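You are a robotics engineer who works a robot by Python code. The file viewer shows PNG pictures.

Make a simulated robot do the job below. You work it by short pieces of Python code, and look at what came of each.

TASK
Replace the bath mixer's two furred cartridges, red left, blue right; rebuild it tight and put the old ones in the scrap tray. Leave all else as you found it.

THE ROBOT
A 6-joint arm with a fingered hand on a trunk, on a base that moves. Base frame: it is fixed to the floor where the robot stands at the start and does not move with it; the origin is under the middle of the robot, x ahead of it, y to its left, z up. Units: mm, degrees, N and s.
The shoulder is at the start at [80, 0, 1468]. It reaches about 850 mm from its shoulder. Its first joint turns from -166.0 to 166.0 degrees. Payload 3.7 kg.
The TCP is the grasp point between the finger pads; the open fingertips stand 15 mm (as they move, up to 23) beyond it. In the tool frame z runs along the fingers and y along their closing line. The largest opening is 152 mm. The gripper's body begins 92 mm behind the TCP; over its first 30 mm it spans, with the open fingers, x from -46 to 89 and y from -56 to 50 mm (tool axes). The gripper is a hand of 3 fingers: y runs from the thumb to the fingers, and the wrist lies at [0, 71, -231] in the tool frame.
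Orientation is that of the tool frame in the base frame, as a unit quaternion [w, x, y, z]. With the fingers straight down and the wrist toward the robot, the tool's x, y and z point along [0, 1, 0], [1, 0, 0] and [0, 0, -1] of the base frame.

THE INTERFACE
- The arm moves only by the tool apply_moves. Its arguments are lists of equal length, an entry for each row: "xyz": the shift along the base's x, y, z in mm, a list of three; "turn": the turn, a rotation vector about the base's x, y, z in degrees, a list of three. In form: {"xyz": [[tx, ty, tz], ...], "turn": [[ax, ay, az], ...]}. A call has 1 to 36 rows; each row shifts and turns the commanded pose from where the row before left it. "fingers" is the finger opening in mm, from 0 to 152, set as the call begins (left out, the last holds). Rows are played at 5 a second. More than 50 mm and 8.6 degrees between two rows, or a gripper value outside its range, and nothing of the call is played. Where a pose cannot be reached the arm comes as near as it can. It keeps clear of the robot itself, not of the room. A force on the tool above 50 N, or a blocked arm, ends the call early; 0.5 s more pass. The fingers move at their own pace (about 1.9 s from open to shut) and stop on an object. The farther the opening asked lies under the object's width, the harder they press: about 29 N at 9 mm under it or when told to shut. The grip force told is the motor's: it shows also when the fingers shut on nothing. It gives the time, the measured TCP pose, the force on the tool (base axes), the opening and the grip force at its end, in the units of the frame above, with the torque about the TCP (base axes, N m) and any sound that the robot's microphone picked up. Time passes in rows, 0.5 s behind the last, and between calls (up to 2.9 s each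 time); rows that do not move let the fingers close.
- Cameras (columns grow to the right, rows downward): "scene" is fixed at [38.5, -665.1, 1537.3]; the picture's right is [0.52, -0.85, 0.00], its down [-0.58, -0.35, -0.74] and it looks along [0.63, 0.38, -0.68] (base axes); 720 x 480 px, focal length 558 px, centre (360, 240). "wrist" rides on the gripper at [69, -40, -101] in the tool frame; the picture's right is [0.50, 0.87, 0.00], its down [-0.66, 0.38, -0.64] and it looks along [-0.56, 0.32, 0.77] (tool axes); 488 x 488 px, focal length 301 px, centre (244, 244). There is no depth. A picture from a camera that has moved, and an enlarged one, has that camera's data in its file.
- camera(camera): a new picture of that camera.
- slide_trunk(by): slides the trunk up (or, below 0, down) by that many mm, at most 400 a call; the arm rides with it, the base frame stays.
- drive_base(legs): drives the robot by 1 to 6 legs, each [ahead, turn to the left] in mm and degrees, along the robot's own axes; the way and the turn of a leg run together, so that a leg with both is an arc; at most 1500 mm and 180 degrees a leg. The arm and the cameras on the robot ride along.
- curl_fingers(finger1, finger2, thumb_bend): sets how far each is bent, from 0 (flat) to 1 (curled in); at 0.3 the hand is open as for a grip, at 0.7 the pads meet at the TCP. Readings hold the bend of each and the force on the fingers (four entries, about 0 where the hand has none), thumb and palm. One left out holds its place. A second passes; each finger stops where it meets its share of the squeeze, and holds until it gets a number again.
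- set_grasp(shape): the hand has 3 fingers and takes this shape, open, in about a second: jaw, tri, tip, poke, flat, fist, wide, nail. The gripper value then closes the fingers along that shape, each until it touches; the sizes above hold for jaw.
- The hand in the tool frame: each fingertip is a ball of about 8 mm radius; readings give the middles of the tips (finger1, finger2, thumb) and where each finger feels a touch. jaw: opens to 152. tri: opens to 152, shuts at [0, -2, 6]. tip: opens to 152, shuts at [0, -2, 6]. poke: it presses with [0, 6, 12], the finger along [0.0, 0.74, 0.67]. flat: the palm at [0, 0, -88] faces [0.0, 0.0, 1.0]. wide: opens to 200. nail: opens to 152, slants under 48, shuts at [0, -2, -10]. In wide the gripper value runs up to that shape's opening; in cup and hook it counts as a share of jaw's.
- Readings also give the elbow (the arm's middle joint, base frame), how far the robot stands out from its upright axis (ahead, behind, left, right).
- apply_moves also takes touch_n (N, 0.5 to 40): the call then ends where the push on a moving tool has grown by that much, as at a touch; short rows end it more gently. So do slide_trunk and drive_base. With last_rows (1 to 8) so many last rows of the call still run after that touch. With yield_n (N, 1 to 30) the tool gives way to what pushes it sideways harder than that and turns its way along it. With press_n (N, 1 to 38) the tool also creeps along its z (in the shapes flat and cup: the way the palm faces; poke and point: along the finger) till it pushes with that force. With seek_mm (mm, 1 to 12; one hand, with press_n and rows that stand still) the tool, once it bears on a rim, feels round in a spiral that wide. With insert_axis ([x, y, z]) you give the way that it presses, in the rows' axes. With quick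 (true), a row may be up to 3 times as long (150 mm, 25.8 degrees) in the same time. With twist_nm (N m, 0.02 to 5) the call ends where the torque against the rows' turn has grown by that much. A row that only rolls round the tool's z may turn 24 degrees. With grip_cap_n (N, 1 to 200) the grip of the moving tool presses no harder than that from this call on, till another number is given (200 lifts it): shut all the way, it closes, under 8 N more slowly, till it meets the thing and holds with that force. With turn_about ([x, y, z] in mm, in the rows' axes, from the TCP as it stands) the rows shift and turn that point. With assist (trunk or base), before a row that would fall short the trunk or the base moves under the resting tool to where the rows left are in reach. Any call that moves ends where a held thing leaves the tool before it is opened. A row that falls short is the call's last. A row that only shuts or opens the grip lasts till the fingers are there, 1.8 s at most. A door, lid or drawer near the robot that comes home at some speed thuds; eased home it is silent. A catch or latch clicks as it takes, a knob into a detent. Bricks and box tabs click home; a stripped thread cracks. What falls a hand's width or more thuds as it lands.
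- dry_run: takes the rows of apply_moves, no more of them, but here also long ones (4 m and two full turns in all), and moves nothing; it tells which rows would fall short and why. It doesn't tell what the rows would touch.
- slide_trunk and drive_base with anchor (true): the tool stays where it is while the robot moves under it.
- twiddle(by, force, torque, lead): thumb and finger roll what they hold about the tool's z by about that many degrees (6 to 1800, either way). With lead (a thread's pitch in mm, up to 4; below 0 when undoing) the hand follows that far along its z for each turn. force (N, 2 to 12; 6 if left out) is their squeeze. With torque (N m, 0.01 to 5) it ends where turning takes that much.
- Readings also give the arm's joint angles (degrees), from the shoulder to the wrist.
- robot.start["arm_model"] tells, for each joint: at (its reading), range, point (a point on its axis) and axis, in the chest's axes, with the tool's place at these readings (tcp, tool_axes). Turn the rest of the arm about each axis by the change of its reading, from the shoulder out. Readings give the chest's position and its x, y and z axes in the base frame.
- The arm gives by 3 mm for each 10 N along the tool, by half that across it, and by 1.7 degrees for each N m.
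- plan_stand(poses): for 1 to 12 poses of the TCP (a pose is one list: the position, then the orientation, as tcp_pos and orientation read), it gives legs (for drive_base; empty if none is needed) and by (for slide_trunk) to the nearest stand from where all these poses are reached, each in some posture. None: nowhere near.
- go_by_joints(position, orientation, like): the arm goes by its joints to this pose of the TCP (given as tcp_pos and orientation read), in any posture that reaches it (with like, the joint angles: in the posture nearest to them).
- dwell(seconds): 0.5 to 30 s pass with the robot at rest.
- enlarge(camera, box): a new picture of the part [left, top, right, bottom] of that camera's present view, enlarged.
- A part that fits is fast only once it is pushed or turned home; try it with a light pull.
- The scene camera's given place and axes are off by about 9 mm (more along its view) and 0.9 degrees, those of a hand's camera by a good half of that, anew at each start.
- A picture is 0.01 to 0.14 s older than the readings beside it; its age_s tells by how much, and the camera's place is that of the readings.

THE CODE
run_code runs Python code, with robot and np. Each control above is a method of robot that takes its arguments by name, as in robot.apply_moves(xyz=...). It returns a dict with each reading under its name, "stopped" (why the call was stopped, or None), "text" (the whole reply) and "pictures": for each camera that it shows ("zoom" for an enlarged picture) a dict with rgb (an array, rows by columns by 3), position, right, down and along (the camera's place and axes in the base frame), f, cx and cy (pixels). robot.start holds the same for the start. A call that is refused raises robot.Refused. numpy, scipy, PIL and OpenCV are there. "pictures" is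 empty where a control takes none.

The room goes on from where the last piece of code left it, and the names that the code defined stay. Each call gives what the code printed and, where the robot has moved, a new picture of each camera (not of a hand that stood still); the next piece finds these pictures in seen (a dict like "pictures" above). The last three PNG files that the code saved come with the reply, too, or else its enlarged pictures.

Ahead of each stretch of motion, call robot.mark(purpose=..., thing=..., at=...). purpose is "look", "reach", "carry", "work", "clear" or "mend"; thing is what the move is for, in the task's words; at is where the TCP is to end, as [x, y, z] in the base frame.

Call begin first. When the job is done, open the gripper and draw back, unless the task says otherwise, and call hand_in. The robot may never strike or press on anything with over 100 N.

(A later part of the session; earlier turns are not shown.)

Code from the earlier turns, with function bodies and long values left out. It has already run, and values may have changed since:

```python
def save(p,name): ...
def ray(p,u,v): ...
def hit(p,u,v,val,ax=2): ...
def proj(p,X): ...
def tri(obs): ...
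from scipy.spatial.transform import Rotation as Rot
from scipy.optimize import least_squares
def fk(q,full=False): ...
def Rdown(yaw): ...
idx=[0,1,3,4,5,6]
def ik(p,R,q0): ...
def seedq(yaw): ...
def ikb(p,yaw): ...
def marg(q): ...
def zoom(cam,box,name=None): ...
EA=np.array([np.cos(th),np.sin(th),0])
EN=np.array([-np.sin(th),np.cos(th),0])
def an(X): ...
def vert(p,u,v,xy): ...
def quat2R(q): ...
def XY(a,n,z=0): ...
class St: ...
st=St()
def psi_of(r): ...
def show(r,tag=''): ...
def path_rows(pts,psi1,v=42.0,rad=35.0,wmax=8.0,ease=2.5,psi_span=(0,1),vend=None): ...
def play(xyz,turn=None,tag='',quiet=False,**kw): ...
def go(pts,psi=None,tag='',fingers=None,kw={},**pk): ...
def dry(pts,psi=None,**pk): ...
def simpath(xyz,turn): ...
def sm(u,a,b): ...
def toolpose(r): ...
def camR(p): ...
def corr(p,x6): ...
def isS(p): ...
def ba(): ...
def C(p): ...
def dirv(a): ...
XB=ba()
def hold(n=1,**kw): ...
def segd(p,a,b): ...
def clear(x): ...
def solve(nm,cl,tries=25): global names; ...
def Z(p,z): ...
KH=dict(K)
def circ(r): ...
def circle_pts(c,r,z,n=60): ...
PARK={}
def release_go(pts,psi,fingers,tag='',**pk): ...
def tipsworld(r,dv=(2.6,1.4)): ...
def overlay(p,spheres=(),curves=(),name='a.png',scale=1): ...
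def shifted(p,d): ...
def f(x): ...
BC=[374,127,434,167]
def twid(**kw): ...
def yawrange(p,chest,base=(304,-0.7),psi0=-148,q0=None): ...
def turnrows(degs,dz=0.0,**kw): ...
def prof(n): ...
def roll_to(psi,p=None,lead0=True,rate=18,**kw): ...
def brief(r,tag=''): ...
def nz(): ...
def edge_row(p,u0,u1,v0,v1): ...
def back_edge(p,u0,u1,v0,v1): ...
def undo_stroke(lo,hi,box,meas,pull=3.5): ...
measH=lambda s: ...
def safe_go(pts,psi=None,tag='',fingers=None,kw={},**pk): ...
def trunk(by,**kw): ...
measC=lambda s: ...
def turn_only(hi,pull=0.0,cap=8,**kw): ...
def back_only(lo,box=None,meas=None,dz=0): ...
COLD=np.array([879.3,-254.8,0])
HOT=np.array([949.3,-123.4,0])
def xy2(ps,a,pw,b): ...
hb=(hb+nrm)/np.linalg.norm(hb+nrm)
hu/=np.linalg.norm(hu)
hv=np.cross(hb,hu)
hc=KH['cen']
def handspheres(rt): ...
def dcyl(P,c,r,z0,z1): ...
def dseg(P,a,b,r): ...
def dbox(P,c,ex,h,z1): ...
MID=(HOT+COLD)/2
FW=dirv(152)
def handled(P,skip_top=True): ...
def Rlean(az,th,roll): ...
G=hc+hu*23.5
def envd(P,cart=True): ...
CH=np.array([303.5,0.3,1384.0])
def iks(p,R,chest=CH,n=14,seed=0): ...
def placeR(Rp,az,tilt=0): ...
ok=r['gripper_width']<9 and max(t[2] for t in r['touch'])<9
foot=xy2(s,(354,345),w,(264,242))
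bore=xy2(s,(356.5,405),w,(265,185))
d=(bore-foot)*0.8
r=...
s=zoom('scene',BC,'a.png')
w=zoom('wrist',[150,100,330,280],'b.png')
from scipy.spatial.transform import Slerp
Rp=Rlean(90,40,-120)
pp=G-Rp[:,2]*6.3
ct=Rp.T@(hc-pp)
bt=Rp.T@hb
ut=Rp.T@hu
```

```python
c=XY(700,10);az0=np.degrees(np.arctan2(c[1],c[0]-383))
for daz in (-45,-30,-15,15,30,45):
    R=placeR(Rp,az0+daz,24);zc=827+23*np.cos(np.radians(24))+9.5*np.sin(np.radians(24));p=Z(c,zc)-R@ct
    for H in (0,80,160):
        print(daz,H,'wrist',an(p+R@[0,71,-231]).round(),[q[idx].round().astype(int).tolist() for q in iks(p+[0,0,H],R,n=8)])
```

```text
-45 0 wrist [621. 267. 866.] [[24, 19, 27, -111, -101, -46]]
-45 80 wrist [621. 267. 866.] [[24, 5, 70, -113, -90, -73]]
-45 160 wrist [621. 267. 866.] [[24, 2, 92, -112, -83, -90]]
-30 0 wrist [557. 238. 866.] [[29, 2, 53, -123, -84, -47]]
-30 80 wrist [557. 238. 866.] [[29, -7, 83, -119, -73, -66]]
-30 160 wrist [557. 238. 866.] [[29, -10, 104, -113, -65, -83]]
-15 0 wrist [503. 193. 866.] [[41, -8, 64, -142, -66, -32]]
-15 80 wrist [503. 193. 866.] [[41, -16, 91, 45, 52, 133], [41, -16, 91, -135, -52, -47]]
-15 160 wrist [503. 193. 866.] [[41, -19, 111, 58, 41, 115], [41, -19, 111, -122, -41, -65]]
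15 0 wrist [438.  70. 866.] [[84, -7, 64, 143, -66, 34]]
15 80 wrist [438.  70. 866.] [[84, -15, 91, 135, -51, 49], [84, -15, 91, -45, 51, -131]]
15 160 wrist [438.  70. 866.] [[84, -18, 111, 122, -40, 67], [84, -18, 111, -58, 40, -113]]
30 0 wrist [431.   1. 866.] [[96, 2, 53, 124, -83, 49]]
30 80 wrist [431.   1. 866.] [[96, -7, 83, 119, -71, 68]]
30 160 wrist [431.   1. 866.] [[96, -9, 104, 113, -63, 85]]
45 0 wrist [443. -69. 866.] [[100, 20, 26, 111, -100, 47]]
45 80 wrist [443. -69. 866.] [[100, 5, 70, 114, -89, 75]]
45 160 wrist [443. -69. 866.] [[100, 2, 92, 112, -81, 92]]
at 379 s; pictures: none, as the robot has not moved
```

```python
st.R=Rdown(st.psi)
def rows_from(Ps,Rs,v=35,w=8.0,ease=2.5):
    Ps=np.array(Ps);rot=Rot.from_matrix(np.array(Rs))
    dl=np.linalg.norm(np.diff(Ps,axis=0),axis=1);da=np.degrees((rot[1:]*rot[:-1].inv()).magnitude())
    s=np.r_[0,np.cumsum(np.maximum(np.maximum(dl/v,da/w),1e-6))]
    for n in range(2,80):
        k=np.arange(n)+0.5;ww=np.sin(np.minimum(1,np.minimum(k/ease,(n-k)/ease))*np.pi/2);u=np.r_[0,np.cumsum(ww)/ww.sum()]*s[-1]
        if np.diff(u).max()<=1: break
    u[-1]=s[-1]
    Q=np.column_stack([np.interp(u,s,Ps[:,j]) for j in range(3)]);RR=Slerp(s,rot)(u)
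    return np.diff(Q,axis=0),np.degrees((RR[1:]*RR[:-1].inv()).as_rotvec()),Q,RR.as_matrix()
def playR(xyz,turn,tag='',**kw):
    R0_=st.R.copy();p0=st.p.copy();psi=st.psi
    r=play(xyz,turn,tag,**kw)
    if r['stopped']: st.R=quat2R(r['orientation'])
    else:
        for t in np.array(turn): R0_=Rot.from_rotvec(np.radians(t)).as_matrix()@R0_
        st.R=R0_
    st.psi=psi+(np.degrees(np.arctan2(st.R[1,1],st.R[0,1]))-psi+180)%360-180
    return r
def bez(pts,n=40):
    from scipy.special import comb
    pts=np.array(pts,float);m=len(pts)-1;t=np.linspace(0,1,n)[:,None]
    return sum(comb(m,i)*t**i*(1-t)**(m-i)*pts[i] for i in range(m+1))
def check(Q,RR,rt=20,handle=True):
    H=handspheres(rt);q=np.array(st.r['joint angles'])
    for p,R in zip(Q,RR):
        W=p+H[:,:3]@R.T;E=envd(W)-H[:,3];q,e=ik(p-CH,R,q)
        print(p.round(),'env %.1f(%d)'%(E.min(),E.argmin()),'handle %.1f'%(handled(W)-H[:,3]).min() if handle else '',q[idx].round(),round(e,1))
pre=pp-Rp[:,2]*42
A=[st.p+[0,0,z] for z in (0,10,20,30)];Bz=bez([st.p+[0,0,32],st.p+[0,0,60],[815,-235,1000],pre-Rp[:,2]*55,pre],30)
Ps=A+list(Bz);sl=Slerp([0,1],Rot.from_matrix([st.R,Rp]));Rs=[st.R]*4+list(sl(sm(np.linspace(0,1,30),0.12,0.9)).as_matrix())
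xyzA,turnA,Q,RR=rows_from(Ps,Rs,v=28,w=6.5)
check(Q,RR)
check([pre+(pp-pre)*t for t in (0.3,0.6,0.8,1)],[Rp]*4)
print(robot.dry_run(xyz=xyzA.round(3).tolist(),turn=turnA.round(3).tolist())['text'])
```

```text
[ 880. -254.  954.] env 7.8(0) handle 82.2 [ 34.  44.  59.  36. -85. 117.] 0.0
[ 880. -254.  962.] env 7.8(0) handle 90.0 [ 34.  44.  60.  36. -86. 118.] 0.0
[ 880. -254.  985.] env 13.7(0) handle 110.9 [ 34.  45.  63.  36. -89. 120.] 0.0
[ 865. -248.  998.] env 22.3(26) handle 122.0 [ 33.  42.  72.  34. -95. 122.] 0.0
[ 854. -243.  996.] env 22.5(26) handle 119.4 [ 31.  39.  78.  30. -98. 119.] 0.0
[ 846. -238.  991.] env 24.4(26) handle 116.1 [  29.   37.   82.   26. -100.  116.] 0.0
[ 839. -234.  985.] env 27.7(0) handle 112.0 [  27.   34.   86.   21. -101.  112.] 0.0
[ 834. -230.  977.] env 27.8(0) handle 106.6 [  24.   32.   88.   16. -101.  109.] 0.0
[ 830. -227.  967.] env 27.4(2) handle 99.7 [  22.   29.   90.   12. -100.  105.] 0.0
[ 827. -225.  955.] env 24.7(4) handle 90.5 [ 19.  26.  90.   7. -97. 101.] 0.0
[ 825. -226.  934.] env 15.5(33) handle 73.3 [ 17.  24.  88.   2. -93.  97.] 0.0
[ 825. -235.  913.] env 2.7(34) handle 53.1 [ 18.  23.  84.   2. -88.  95.] 0.0
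[ 825. -240.  906.] env 2.6(34) handle 45.0 [ 19.  23.  82.   2. -87.  95.] 0.0
[ 825. -248.  896.] env 4.4(35) handle 33.0 [ 20.  24.  80.   3. -84.  94.] 0.0
[ 825. -256.  887.] env 6.2(36) handle 21.4 [ 21.  24.  77.   3. -82.  92.] 0.0
[ 825. -261.  880.] env 7.3(37) handle 14.0 [ 22.  24.  75.   3. -81.  92.] 0.0
[ 825. -267.  874.] env 7.3(26) handle 6.3 [ 22.  25.  73.   4. -79.  91.] 0.0
every row is in reach
fingertips at the last pose, as now bent (base frame): [[830.0, -250.0, 906.0], [815.0, -244.0, 900.0], [829.0, -239.0, 895.0]]
at 379 s; pictures: scene, wrist
```

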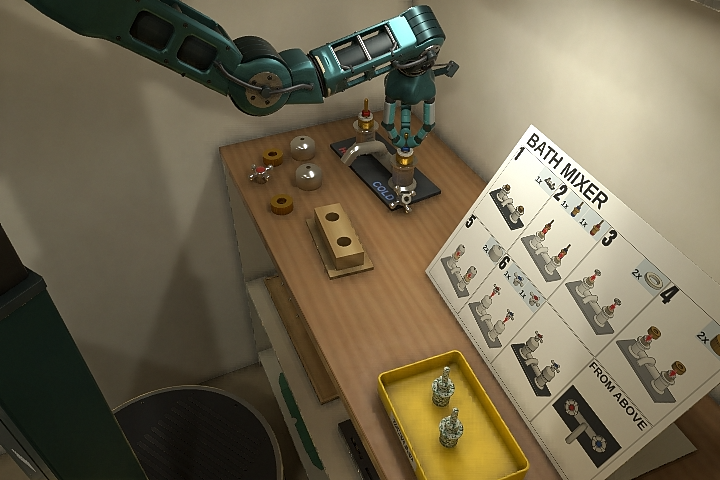

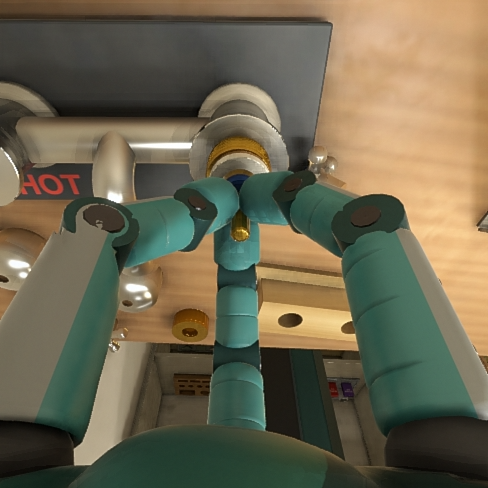

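```python
pre=pp-Rp[:,2]*20+[-2,0,9]
Bz=bez([st.p+[0,0,32],st.p+[0,0,60],[818,-250,1000],pre+[-6,6,60],pre],30)
Ps=A+list(Bz)
xyzA,turnA,Q,RR=rows_from(Ps,Rs,v=26,w=6.5,ease=3)
check(Q,RR)
check([pre+(pp-pre)*t for t in (0.3,0.6,0.8,1)],[Rp]*4)
H=handspheres(20);m=min((envd(p+H[:,:3]@R.T)-H[:,3]).min() for p,R in zip(Q,RR))
t=robot.dry_run(xyz=xyzA.round(3).tolist(),turn=turnA.round(3).tolist())['text'];print(m,t)
if m>6 and t.startswith('every'):
    robot.mark(purpose='clear',thing='new blue cartridge',at=Z(st.p,985).round(1).tolist())
    r=hold(1,fingers=25,tag='release',quiet=True)
    robot.mark(purpose='mend',thing='fallen cold tap handle',at=pp.round(1).tolist())
    r=playR(xyzA,turnA,'to fallen handle')
    BF=[350,135,470,215]
    s=zoom('scene',BF,'a.png')
    w=zoom('wrist',[130,90,350,310],'b.png')
```

```text
[ 880. -254.  954.] env 7.8(0) handle 82.2 [ 34.  44.  59.  36. -85. 117.] 0.0
[ 880. -254.  960.] env 7.8(0) handle 88.2 [ 34.  44.  60.  36. -86. 117.] 0.0
[ 880. -254.  978.] env 10.0(0) handle 104.7 [ 34.  45.  62.  36. -88. 119.] 0.0
[ 871. -253.  998.] env 21.3(26) handle 121.6 [ 34.  44.  69.  36. -93. 122.] 0.0
[ 857. -252.  998.] env 19.2(26) handle 119.9 [ 33.  41.  75.  32. -97. 119.] 0.0
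[ 849. -252.  994.] env 17.4(26) handle 114.9 [ 31.  39.  79.  28. -99. 116.] 0.0
[ 841. -251.  989.] env 17.5(26) handle 109.1 [  29.   36.   83.   23. -100.  112.] 0.0
[ 835. -251.  983.] env 20.0(26) handle 102.5 [  27.   34.   85.   19. -101.  108.] 0.0
[ 830. -251.  974.] env 24.0(28) handle 94.7 [  25.   31.   87.   14. -100.  104.] 0.0
[ 825. -250.  963.] env 25.9(26) handle 84.7 [ 23.  29.  88.  10. -99. 100.] 0.0
[ 822. -251.  947.] env 21.4(27) handle 69.0 [ 22.  26.  88.   5. -95.  95.] 0.0
[ 821. -252.  922.] env 11.9(27) handle 49.4 [ 21.  24.  85.   3. -90.  93.] 0.0
[ 823. -253.  905.] env 9.0(28) handle 34.9 [ 21.  24.  81.   3. -86.  93.] 0.0
[ 823. -254.  898.] env 10.3(29) handle 30.0 [ 21.  24.  80.   3. -85.  93.] 0.0
[ 824. -258.  891.] env 10.1(36) handle 22.7 [ 21.  24.  78.   3. -83.  92.] 0.0
[ 824. -262.  884.] env 9.4(4) handle 15.6 [ 22.  24.  76.   3. -81.  92.] 0.0
[ 825. -264.  879.] env 8.8(30) handle 11.3 [ 22.  25.  75.   3. -80.  91.] 0.0
[ 825. -267.  874.] env 7.3(26) handle 6.3 [ 22.  25.  73.   4. -79.  91.] 0.0
7.834592490327079 every row is in reach
fingertips at the last pose, as now bent (base frame): [[828.0, -264.0, 898.0], [813.0, -258.0, 892.0], [827.0, -253.0, 887.0]]
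to fallen handle t 383.8 stop None | tcp [822.1, -255.3, 896.1] cmd [ 823.19 -253.89  898.15] psi -126.8 tilt [ -0.13 -36.85] | F [-0.9, -0.4, -0.2] M [0.01, 0.01, 0.01] | w 24.4 g 0.0
     finger forces: [0.1, 0.0, 0.0, 0.0, 0.0, 0.1]
     fingertips: [[17.3, 11.3, 7.7], [-18.5, 11.0, 5.8], [-0.4, -21.1, 6.2]]
     joints allow a turn about the tool's z of: [70.0, -120.0]
at 384 s; pictures: scene, wrist, a.png, b.png
```

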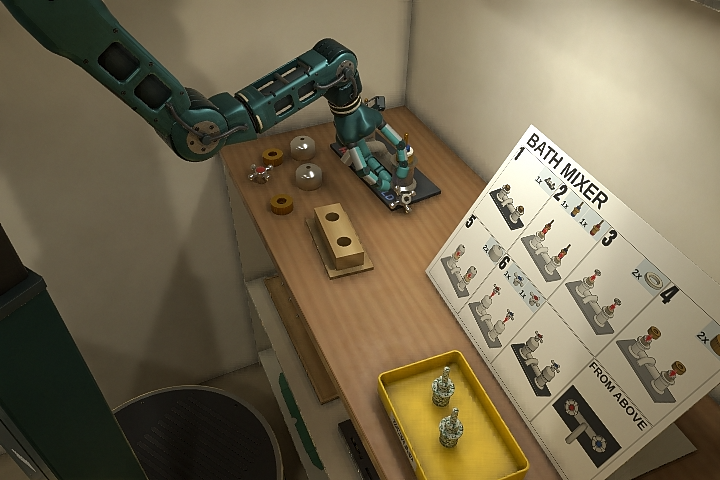

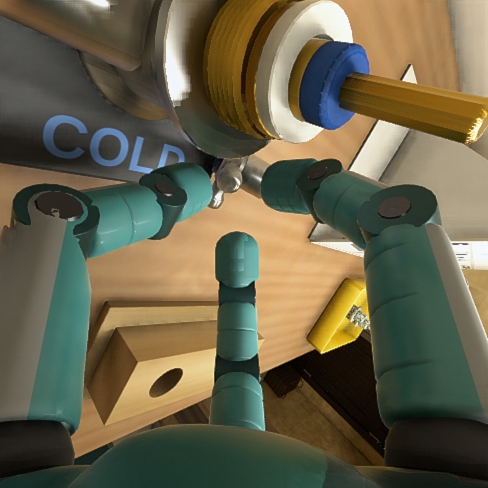

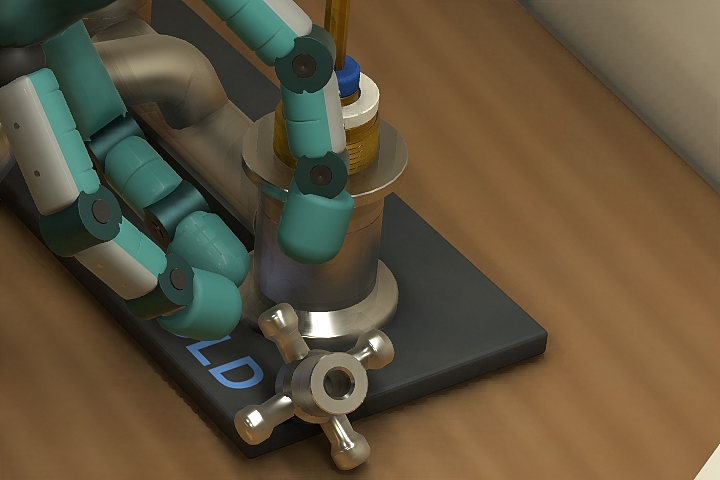

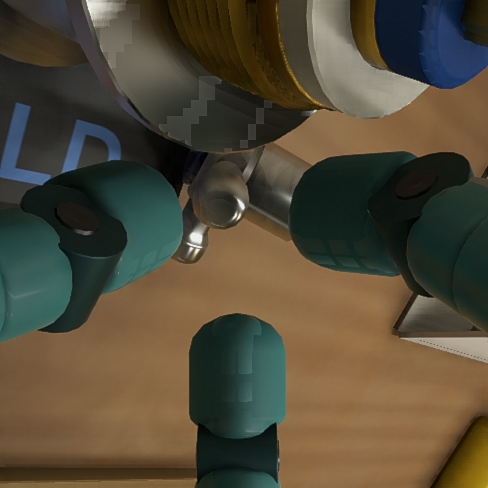

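```python
Xk,e=tri([(C(s),277,321),(C(w),219,196)]);print(Xk,e,KH['top'])
P,R=toolpose(st.r);print('tool',R.T@(Xk-P),'R err',np.degrees(Rot.from_matrix(R@Rp.T).as_rotvec()))
overlay(s,[(x,10.6) for x in tipsworld(st.r)]+[(Xk,6)],name='a.png')
want=Xk-hu*0.8-R[:,2]*6.3
d=want-P;print(d)
```

```text
[ 825.35 -270.8   870.15] [array([ 3.3, -0.7]), array([-3.7,  3.4])] [ 825.37 -270.18  869.48]
tool [ 0.48 -5.82 29.83] R err [-0.02  0.23  0.07]
[  3.15 -11.99 -21.7 ]
at 384 s; pictures: a.png
```

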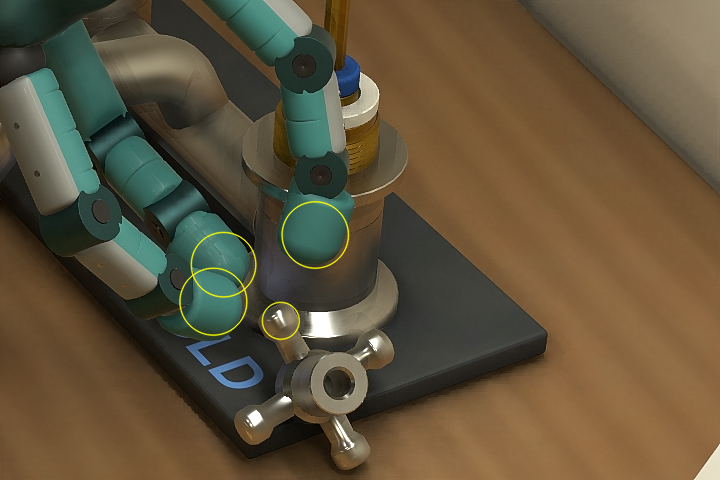

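```python
want=0.5*(Xk+KH['top'])-hu*2.5-R[:,2]*6.3
d=want-P+R[:,2]*0.5;print(d)
check([P+d],[Rp])
lat=d-R[:,2]*(d@R[:,2]);axl=d-lat
r=playR([lat*a+axl*b for a,b in ((0.3,0.14),(0.35,0.2),(0.25,0.2),(0.1,0.2),(0,0.16),(0,0.1))],np.zeros((6,3)),'onto knob',touch_n=4)
s=zoom('scene',[365,165,437,213],'a.png')
w=zoom('wrist',[160,130,320,290],'b.png')
```

```text
[  2.94 -13.15 -23.65]
[ 825. -268.  872.] env 5.9(26) handle 4.5 [ 22.  25.  73.   4. -79.  91.] 0.0
onto knob t 385.4 stop None | tcp [826.2, -267.7, 872.4] cmd [ 826.13 -267.05  874.5 ] psi -126.9 tilt [ -0.02 -36.87] | F [0.4, 0.8, 0.3] M [-0.01, -0.02, 0.02] | w 24.4 g 0.0
     finger forces: [0.1, 0.0, 0.0, 0.0, 0.0, 0.0]
     fingertips: [[17.3, 11.3, 7.7], [-18.5, 11.0, 5.8], [-0.4, -21.1, 6.2]]
     joints allow a turn about the tool's z of: [70.0, -80.0]
at 385 s; pictures: scene, wrist, a.png, b.png
```

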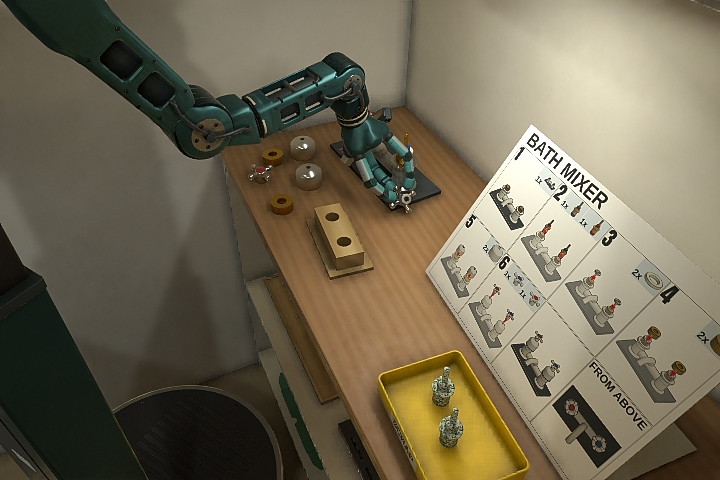

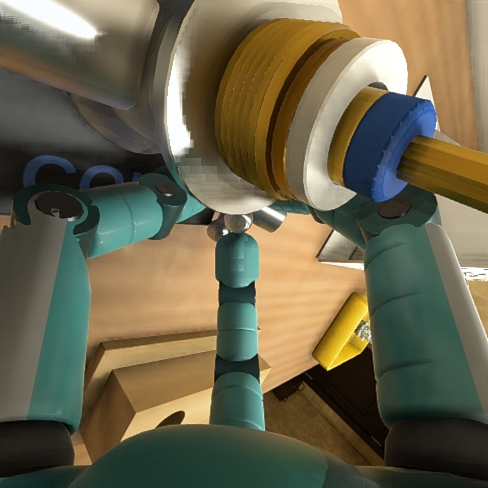

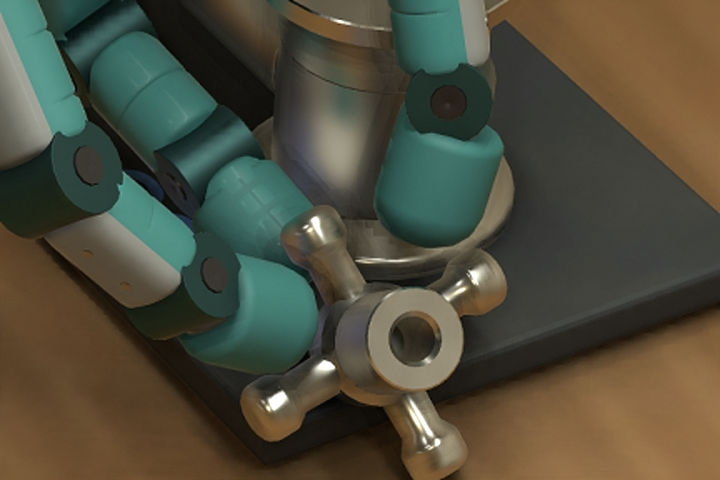

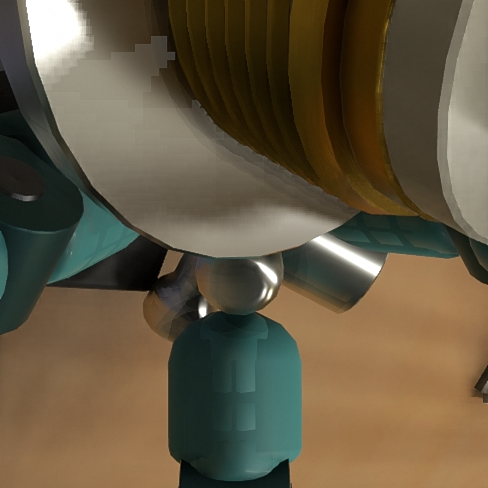

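```python
Xk,e=tri([(C(s),314,236),(C(w),240,272)]);P,R=toolpose(st.r);loc_=R.T@(Xk-P);print(Xk,e,loc_)
if np.hypot(*loc_[:2])<3 and 0<loc_[2]<7:
    r=playR(np.zeros((2,3)),np.zeros((2,3)),'grip knob',fingers=0,grip_cap_n=14)
    s=zoom('scene',[365,165,437,213],'a.png')
    w=zoom('wrist',[160,130,320,290],'b.png')
```

```text
[ 823.36 -271.48  871.24] [array([ 1.6, -0.2]), array([-1.6,  1.5])] [-1.39  3.27  3.32]
at 385 s; pictures: none, as the robot has not moved
```

```python
d=R@np.array([-1.0,2.0,0.0])
r=playR([d],np.zeros((1,3)),'settle',quiet=True);brief(r)
r=playR(np.zeros((2,3)),np.zeros((2,3)),'grip knob',fingers=0,grip_cap_n=14)
s=zoom('scene',[365,165,437,213],'a.png')
w=zoom('wrist',[160,130,320,290],'b.png')
```

```text
t 385.9 tcp [825.0, -267.8, 873.4] psi -126.9 F [0.6, 0.3, -0.6] Mz 0.01 w 24.4 g 0.1 c [-0.5 -0. ] []
grip knob t 387.6 stop None | tcp [823.8, -270.1, 873.2] cmd [ 824.27 -267.99  875.3 ] psi -126.9 tilt [ -0.15 -36.93] | F [-0.9, -1.5, -0.7] M [-0.07, 0.02, -0.02] | w 9.2 g 13.6
     mean force: [-0.21, -0.34, -0.13]
     finger forces: [11.6, 12.4, 0.1, 0.0, 10.0, 0.0]
     fingertips: [[8.8, 4.9, 5.1], [-9.3, 5.4, 5.2], [0.5, -9.9, 4.5]]
     touch: [[5.2, 2.0, 6.9], [-6.0, 3.5, 8.0], [0.8, -5.2, 3.3]]
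     joints allow a turn about the tool's z of: [70.0, -80.0]
at 388 s; pictures: scene, wrist, a.png, b.png
```

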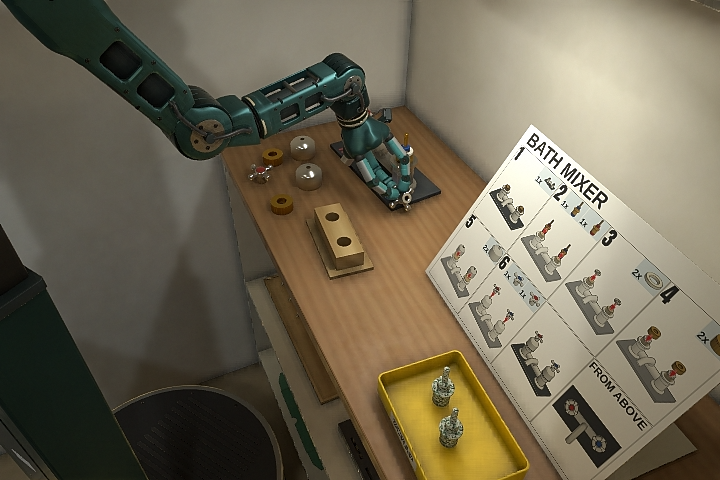

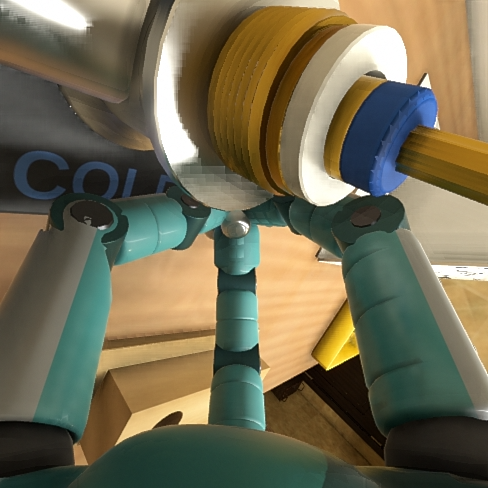

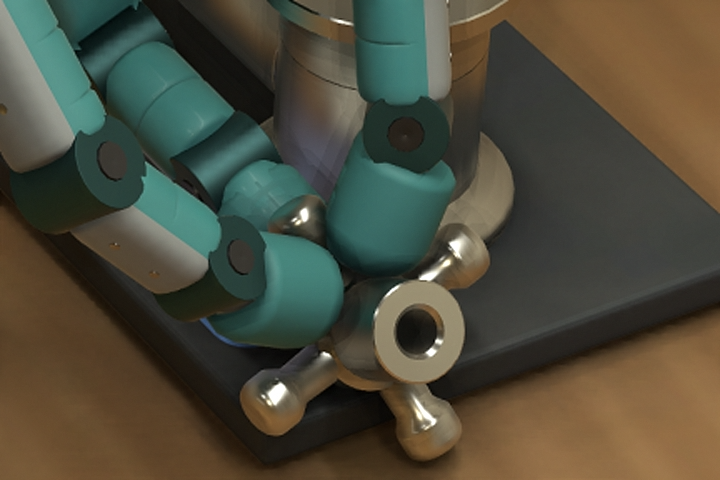

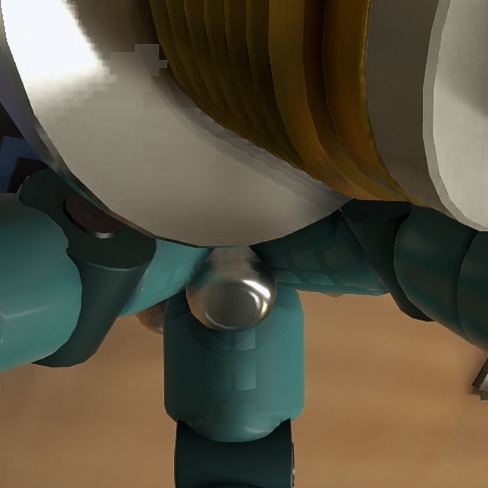

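```python
Bz=bez([st.p,st.p+[-2,2,25],st.p+[-10,0,55],st.p+[-35,-12,75]],20)
xyz,turn,Q,RR=rows_from(Bz,[st.R]*20,v=20,ease=3)
check(Q,RR,rt=11,handle=False)
r=playR(xyz,turn,'lift handle')
R20=r
s=zoom('scene',[345,125,435,185],'a.png')
w=zoom('wrist',[130,90,350,310],'b.png')
```

```text
[ 824. -268.  875.] env 8.8(5)  [ 22.  25.  74.   4. -79.  91.] 0.0
[ 824. -268.  880.] env 10.5(30)  [ 22.  25.  75.   4. -80.  91.] 0.0
[ 822. -267.  892.] env 7.2(31)  [ 22.  24.  78.   4. -83.  91.] 0.0
[ 818. -268.  909.] env 9.6(30)  [ 23.  24.  82.   4. -87.  91.] 0.0
[ 810. -271.  925.] env 20.8(30)  [ 23.  24.  86.   4. -91.  90.] 0.0
[ 801. -275.  939.] env 35.9(31)  [ 24.  23.  90.   4. -95.  90.] 0.0
[ 793. -278.  947.] env 45.5(31)  [ 25.  22.  93.   5. -97.  89.] 0.0
[ 789. -280.  950.] env 49.3(31)  [ 26.  22.  94.   5. -98.  89.] 0.0
lift handle t 389.4 stop None | tcp [789.0, -280.3, 948.2] cmd [ 789.27 -279.99  950.3 ] psi -126.9 tilt [ -0.14 -36.76] | F [-0.5, -1.1, -1.0] M [0.01, 0.0, 0.0] | w 9.3 g 13.7
     finger forces: [11.8, 12.5, 0.0, 0.1, 10.1, 0.0]
     fingertips: [[8.8, 4.9, 5.1], [-9.3, 5.4, 5.2], [0.5, -9.9, 4.5]]
     touch: [[4.6, 2.0, 6.5], [-5.8, 2.6, 6.2], [0.4, -4.2, 4.0]]
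     joints allow a turn about the tool's z of: [80.0, -30.0]
at 389 s; pictures: scene, wrist, a.png, b.png
```

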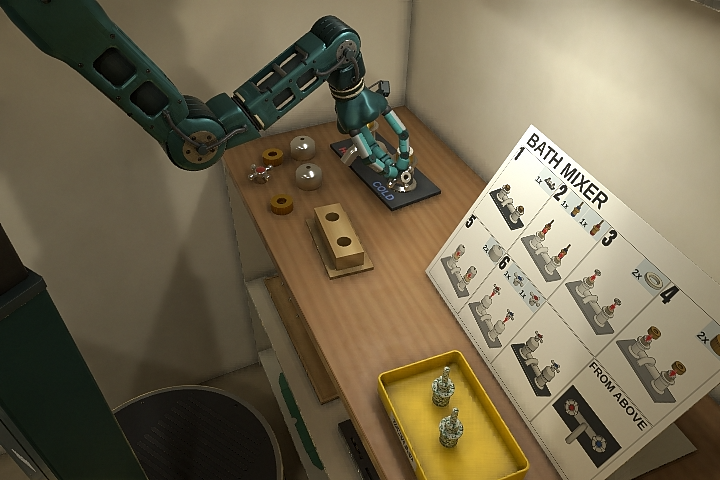

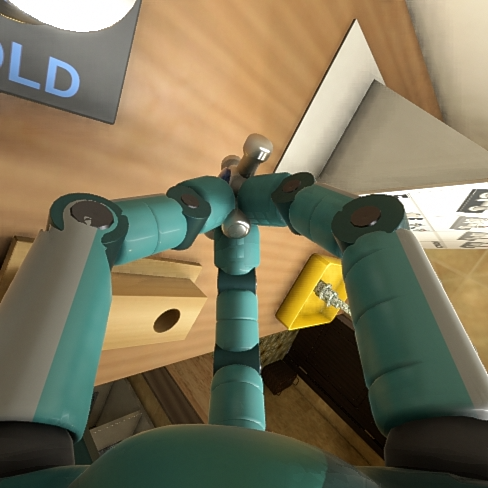

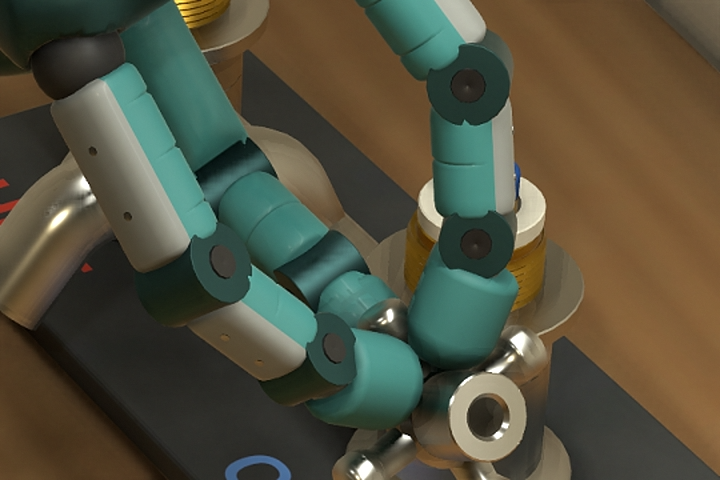

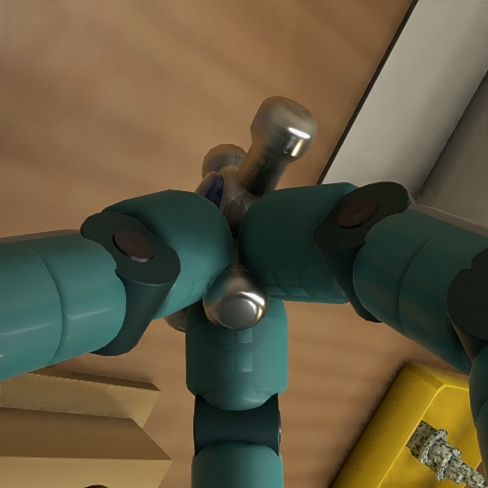

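```python
w20=w
s20=zoom('scene',[375,160,435,200],'a.png')
```

```text
at 389 s; pictures: a.png
```

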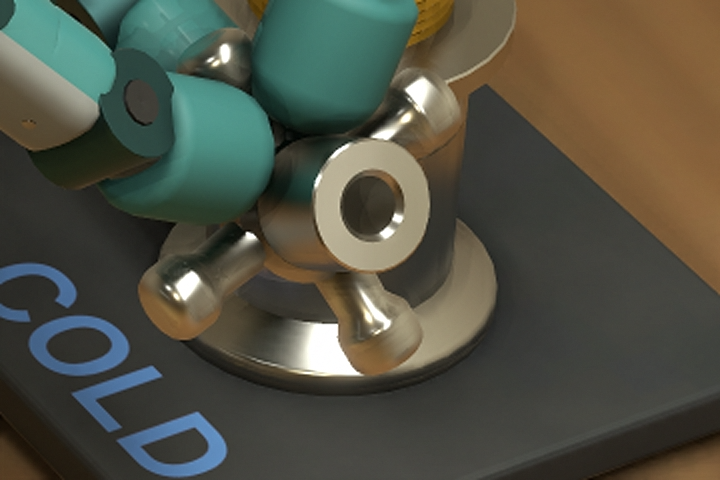

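```python
P,R=toolpose(R20)
def fit_handle(obs,c0,M0):
    loc=dict(top=[24.4,0,0],low=[-24.4,0,0],right=[0,-24.4,0],left=[0,24.4,0],bore=[0,0,23.0],cap=[0,0,-7.0])
    def f(x):
        M=Rot.from_rotvec(x[3:6]).as_matrix()@M0;res=[]
        for p,k,u,v in obs:
            q=C(p)
            if not isS(p): q['position']=q['position']+x[6:9]
            X=x[:3]+M@loc[k];res+=list((proj(q,X)-[u,v])*np.linalg.norm(X-q['position'])/q['f']/0.5)
        return np.r_[res,x[6:9]/1.3]
    s_=least_squares(f,np.r_[c0,0,0,0,0,0,0]);print('rms',np.sqrt(np.mean(s_.fun**2)),'hand offset',s_.x[6:9])
    return s_.x[:3]-s_.x[6:9],Rot.from_rotvec(s_.x[3:6]).as_matrix()@M0
M0=np.column_stack([hu,hv,hb]);print(hc+24.4*hv,KH['left'])
obs=[(s20,'top',226,66),(s20,'right',423,107),(s20,'left',181,295),(s20,'low',380,333),(s20,'bore',372,205),(w20,'top',235,298),(w20,'right',284,130),(w20,'low',226,166),(w20,'left',184,315)]
c_,M_=fit_handle(obs,P+R@ct,M0)
ct=R.T@(c_-P);Mt=R.T@M_;bt=Mt[:,2];print(ct,Mt,'alpha',np.degrees(np.arccos(bt[2])))
```

```text
[ 800.89 -276.16  846.02] [ 801.14 -275.97  846.02]
rms 1.0232154170475356 hand offset [-0.11 -1.71 -1.08]
[-0.77 -1.07 20.74] [[-0.01 -1.    0.06]
 [ 0.07  0.06  1.  ]
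 [-1.    0.01  0.07]] alpha 85.7868962314291
at 389 s; pictures: none, as the robot has not moved
```

```python
def placeR2(az,beta):
    zt=np.array([0,0,1.]);h=zt-bt*(zt@bt);h/=np.linalg.norm(h)
    A_=np.column_stack([bt,h,np.cross(bt,h)]);dn=np.array([0,0,-1.]);hw=dirv(az)
    R=np.column_stack([dn,hw,np.cross(dn,hw)])@A_.T
    return Rot.from_rotvec(np.cross([0,0,1],hw)*np.radians(beta)).as_matrix()@R
env0=envd
def envd2(P):
    a=P@EA;n=P@EN
    tab=np.where(a>560,P[:,2]-827,np.hypot(np.maximum(P[:,2]-827,0),560-a))
    Pz=P.copy();D=[tab]
    q=P.copy();q[:,2]=np.maximum(q[:,2],0)
    D.append(env_notable(P))
    D.append(dbox(P,XY(678,-230),EA,(66,100),869))
    nrm=np.array([-267,147.]);nrm/=np.linalg.norm(nrm)
    D.append(np.where(n<70,(a-795)*nrm[0]+(P[:,2]-827)*nrm[1],n-50))
    return np.min(D,axis=0)
def env_notable(P):
    D=[dbox(P,MID,dirv(-28),(60,130),838)]
    for c in (HOT,COLD): D+=[dcyl(P,c,27,838,897),dcyl(P,c,17,890,924),dcyl(P,c,9,900,932),dcyl(P,c,4,900,962)]
    D+=[dseg(P,Z(MID+FW*15,895),Z(MID+FW*70,898),13),dseg(P,Z(MID+FW*70,898),Z(MID+FW*95,878),13)]
    sc_=Z((XB['st_fl']+XB['st_nr'])/2,0);ex=Z(XB['st_fl']-XB['st_nl'],0);ex/=np.linalg.norm(ex)
    D+=[dbox(P,sc_,ex,(25,70),867),dbox(P,sc_,ex,(41,80),833)]
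    for k,(rr,h) in dict(sC=(27,870),sH=(27,870),nC=(22,848),nH=(22,848)).items(): D.append(dcyl(P,PARK[k]['c'],rr,820,h))
    D.append(dcyl(P,PARK['hH']['tcp']+12*dirv(32),31,820,860))
    return np.min(D,axis=0)
def check2(Q,RR,rt=11,held=True,verbose=True):
    H=np.vstack([handspheres(rt),[[0,45,-200,50]]]+([[[*ct,32]]] if held else []));q=np.array(st.r['joint angles']);m=99
    for p,R in zip(Q,RR):
        W=p+H[:,:3]@R.T;E=envd2(W)-H[:,3];q,e=ik(p-CH,R,q);m=min(m,E.min())
        if verbose: print(p.round(),'env %.1f(%d)'%(E.min(),E.argmin()),q[idx].round(),round(e,1))
    return m
HCS=XY(700,5);beta=13
Rq=placeR2(-32,beta);zc=827+23*np.cos(np.radians(beta))+9.5*np.sin(np.radians(beta));pq=Z(HCS,zc)-Rq@ct
print(pq,np.degrees(np.arccos(-Rq[2,2])))
qa,_=ik(st.p-CH,st.R,np.array(st.r['joint angles']));qb,e=ik(pq+[0,0,45]-CH,Rq,np.array([96,0,0,65,120,-80,55]));print(qa,qb,e)
Ps=[];Rs=[]
for t in np.linspace(0,1,40):
    p,R=fk(qa+(qb-qa)*t);Ps.append(p+CH);Rs.append(R)
xyzB,turnB,Q,RR=rows_from(Ps,Rs,v=30,w=7.5,ease=3)
check2(Q,RR)
```

```text
[ 565.67 -377.21  856.62] 72.78689623142908
[ 25.8   22.19   0.    94.22   4.66 -97.78  88.8 ] [ 94.65  -2.13   0.    67.93 124.04 -74.89  58.76] 5.496654169657594e-12
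[ 789. -280.  950.] env 47.6(45) [ 26.  22.  94.   5. -98.  89.] 0.0
[ 787. -280.  943.] env 46.7(45) [ 27.  22.  94.   7. -97.  88.] 0.0
[ 779. -281.  924.] env 40.8(45) [ 30.  21.  93.  12. -96.  87.] 0.0
[ 767. -280.  899.] env 21.2(45) [ 35.  19.  91.  20. -95.  85.] 0.0
[ 757. -276.  879.] env 0.7(45) [ 39.  17.  89.  28. -93.  83.] 0.0
[ 748. -272.  865.] env -14.3(45) [ 44.  16.  87.  35. -92.  81.] 0.0
[ 740. -269.  855.] env -24.0(45) [ 48.  14.  86.  43. -90.  79.] 0.0
[ 733. -266.  849.] env -29.3(45) [ 52.  13.  84.  50. -89.  77.] 0.0
[ 727. -266.  847.] env -31.1(41) [ 56.  12.  83.  56. -88.  76.] 0.0
[ 722. -267.  848.] env -29.4(45) [ 59.  10.  81.  63. -87.  74.] 0.0
[ 716. -271.  851.] env -25.5(45) [ 63.   9.  80.  69. -85.  73.] 0.0
[ 709. -277.  855.] env -21.2(19) [ 67.   8.  79.  75. -84.  71.] 0.0
[ 701. -285.  861.] env -21.1(19) [ 70.   7.  77.  81. -83.  70.] 0.0
[ 692. -295.  867.] env -16.6(19) [ 73.   5.  76.  87. -82.  68.] 0.0
[ 680. -306.  874.] env -16.0(39) [ 77.   4.  75.  93. -81.  67.] 0.0
[ 666. -318.  880.] env -10.3(17) [ 80.   3.  74.  98. -80.  65.] 0.0
[ 650. -331.  886.] env -5.3(17) [ 83.   2.  72. 104. -79.  64.] 0.0
[ 632. -344.  892.] env -7.2(45) [ 86.   1.  71. 109. -78.  63.] 0.0
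[ 612. -356.  896.] env 8.3(22) [ 89.  -0.  70. 114. -77.  61.] 0.0
[ 590. -367.  899.] env 34.4(45) [ 92.  -1.  69. 119. -76.  60.] 0.0
[ 572. -375.  901.] env 36.8(45) [ 94.  -2.  68. 123. -75.  59.] 0.0
[ 566. -377.  902.] env 37.5(45) [ 95.  -2.  68. 124. -75.  59.] 0.0
at 389 s; pictures: none, as the robot has not moved
```

```python
Pp=bez([st.p,st.p+[-40,-25,25],pq+[60,20,110],pq+[0,0,100],pq+[0,0,12]],48)
tt=np.clip(np.linspace(0,1,48)/0.86,0,1)
Rs=[fk(qa+(qb-qa)*t)[1] for t in tt]
Rs[0]=st.R
xyzB,turnB,Q,RR=rows_from(Pp,Rs,v=26,w=7.0,ease=3)
print(check2(Q,RR))
print(len(xyzB),robot.dry_run(xyz=xyzB.round(3).tolist(),turn=turnB.round(3).tolist())['text'])
```

```text
[ 789. -280.  950.] env 47.6(45) [ 26.  22.  94.   5. -98.  89.] 0.0
[ 787. -282.  952.] env 50.3(45) [ 27.  22.  95.   7. -99.  88.] 0.0
[ 779. -286.  955.] env 58.5(45) [  31.   23.   96.   13. -102.   88.] 0.0
[ 767. -292.  959.] env 70.7(45) [  36.   23.   98.   21. -106.   87.] 0.0
[ 753. -299.  962.] env 50.9(41) [  42.   23.   98.   29. -108.   88.] 0.0
[ 738. -306.  963.] env 11.6(41) [  47.   23.   99.   37. -109.   88.] 0.0
[ 723. -313.  964.] env -26.0(41) [  53.   23.   98.   45. -109.   89.] 0.0
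[ 709. -320.  965.] env -23.6(44) [  58.   22.   97.   52. -109.   89.] 0.0
[ 694. -326.  964.] env -19.8(40) [  63.   21.   96.   58. -108.   89.] 0.0
[ 680. -332.  964.] env -17.0(39) [  68.   20.   95.   64. -106.   89.] 0.0
[ 667. -338.  962.] env 0.9(42) [  72.   18.   93.   69. -105.   88.] 0.0
[ 654. -343.  960.] env 4.4(38) [  77.   17.   91.   74. -103.   87.] 0.0
[ 642. -348.  958.] env -2.7(45) [  80.   15.   89.   79. -101.   86.] 0.0
[ 631. -352.  955.] env 8.4(35) [ 84.  14.  88.  83. -98.  85.] 0.0
[ 621. -356.  952.] env 53.7(45) [ 87.  12.  86.  87. -96.  84.] 0.0
[ 612. -360.  948.] env 55.2(45) [ 89.  10.  84.  91. -93.  82.] 0.0
[ 603. -363.  943.] env 57.0(45) [ 92.   8.  82.  95. -90.  80.] 0.0
[ 596. -366.  938.] env 59.0(45) [ 93.   6.  81.  99. -87.  77.] 0.0
[ 589. -369.  933.] env 61.2(45) [ 94.   3.  79. 104. -84.  74.] 0.0
[ 583. -371.  927.] env 60.4(45) [ 95.   1.  77. 109. -81.  71.] 0.0
[ 578. -373.  920.] env 54.7(45) [ 95.  -1.  75. 115. -77.  67.] 0.0
[ 574. -374.  913.] env 48.3(45) [ 94.  -3.  72. 121. -74.  62.] 0.0
[ 568. -376.  893.] env 28.9(45) [ 94.  -1.  65. 125. -76.  57.] 0.0
[ 566. -377.  875.] env 11.1(45) [ 95.   1.  57. 125. -79.  52.] 0.0
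[ 566. -377.  869.] env 4.5(45) [ 95.   2.  54. 126. -80.  51.] 0.0
-25.99318032502707
24 every row is in reach
fingertips at the last pose, as now bent (base frame): [[564.0, -386.0, 860.0], [573.0, -371.0, 861.0], [572.0, -382.0, 874.0]]
at 389 s; pictures: scene, wrist
```

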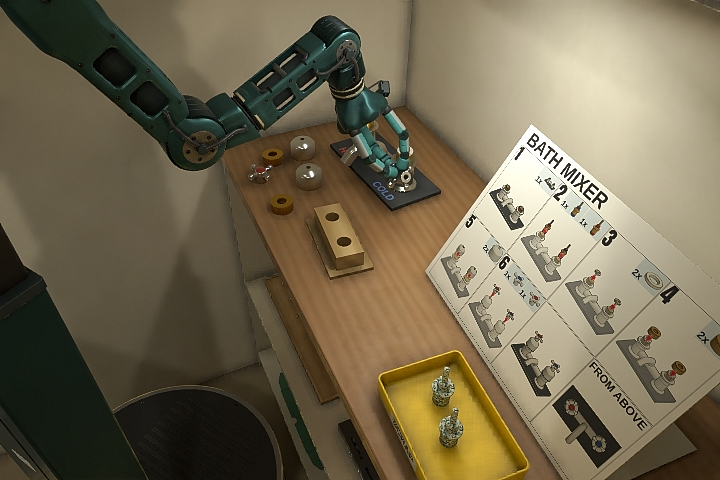

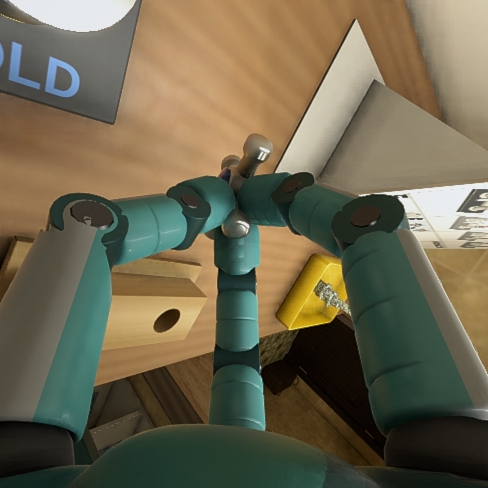

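```python
def envd2(P):
    a=P@EA;n=P@EN
    tab=np.where(a>560,P[:,2]-827,np.hypot(np.maximum(P[:,2]-827,0),560-a))
    nrm=np.array([-267,147.]);nrm/=np.linalg.norm(nrm)
    sheet=np.maximum((a-795)*nrm[0]+(P[:,2]-827)*nrm[1],n-52)
    return np.min([tab,env_notable(P),dbox(P,XY(678,-230),EA,(66,100),869),sheet],axis=0)
m=check2(Q[:-2],RR[:-2],verbose=False);print(m)
if m>15:
    robot.mark(purpose='mend',thing='fallen cold tap handle, to stand it upright',at=pq.round(1).tolist())
    r=playR(xyzB,turnB,'swing');R21=r
    print(r['joint angles'])
    s=zoom('scene',[335,255,455,335],'a.png')
    w=zoom('wrist',[130,90,350,310],'b.png')
```

```text
28.941825247711677
swing t 394.6 stop None | tcp [565.5, -376.6, 867.8] cmd [ 565.67 -377.21  868.62] psi 137.0 tilt [ 46.36 -29.01] | F [-0.2, -0.3, -0.4] M [0.01, 0.02, 0.01] | w 9.6 g 14.0
     finger forces: [11.8, 14.1, 0.0, 0.0, 10.4, 0.0]
     fingertips: [[8.5, 5.1, 5.6], [-9.3, 5.4, 5.2], [0.5, -9.9, 4.5]]
     touch: [[4.8, 2.0, 6.1], [-5.9, 3.0, 6.0], [0.0, -4.4, 4.7]]
     joints allow a turn about the tool's z of: [80.0, -260.0]
[94.9, 2.6, 0.0, 53.1, 125.6, -80.9, 50.2]
at 395 s; pictures: scene, wrist, a.png, b.png
```

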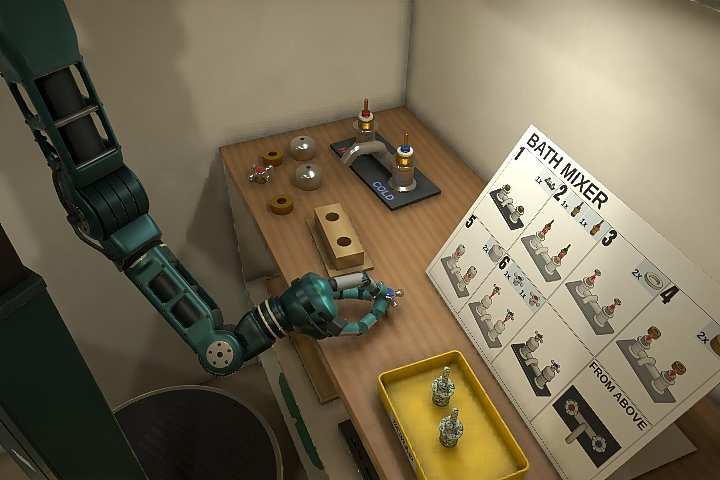

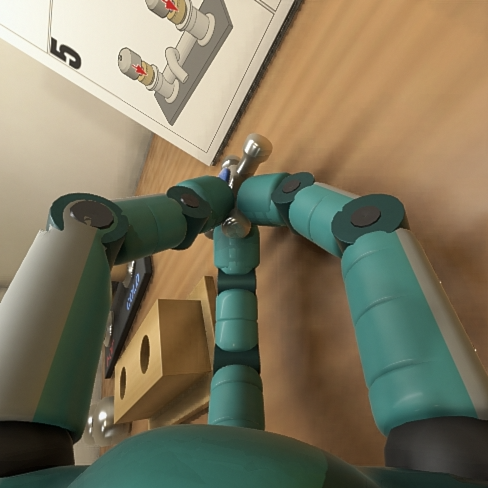

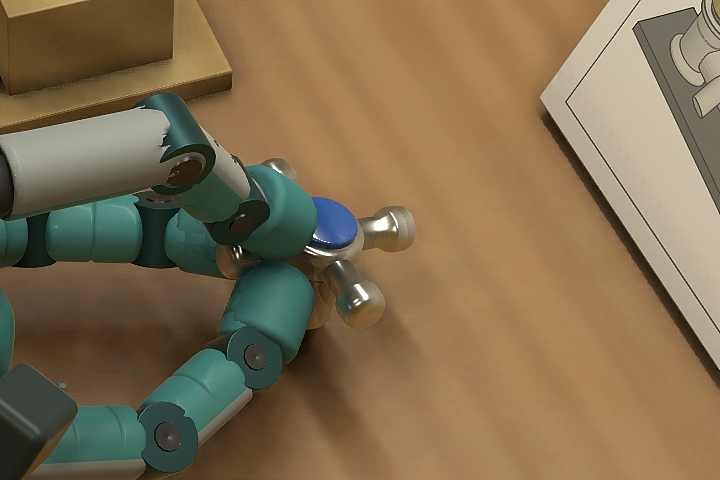

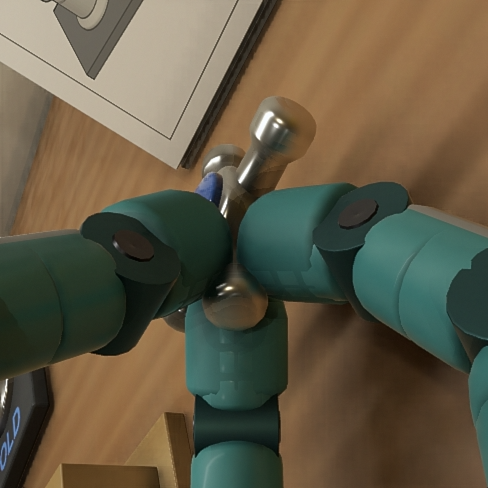

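```python
r=playR([[0,0,-2.5]]*3+[[0,0,-1.3]]*8,np.zeros((11,3)),'touch down',touch_n=2.5)
s=zoom('scene',[350,268,440,328],'a.png')
w=zoom('wrist',[130,90,350,310],'b.png')
```

```text
touch down t 396.1 stop stopped in row 5: the force on the tool changed by as much as was asked; the commanded pose now lies on the row's line, as far along as the tool got | tcp [565.1, -376.9, 859.4] cmd [ 565.1 -376.9  859.4] psi 136.7 tilt [ 46.34 -29.07] | F [0.6, -0.7, 1.1] M [-0.02, -0.01, 0.0] | w 9.6 g 13.8
     finger forces: [11.7, 13.9, 0.0, 0.0, 11.0, 0.0]
     fingertips: [[8.5, 5.1, 5.6], [-8.8, 4.6, 4.7], [0.5, -9.9, 4.5]]
     touch: [[4.6, 1.6, 5.0], [-5.1, 3.3, 6.7], [-0.8, -5.1, 4.9]]
     joints allow a turn about the tool's z of: [80.0, -250.0]
     stopped in row 5: the force on the tool changed by as much as was asked; the commanded pose now lies on the row's line, as far along as the tool got
at 396 s; pictures: scene, wrist, a.png, b.png
```

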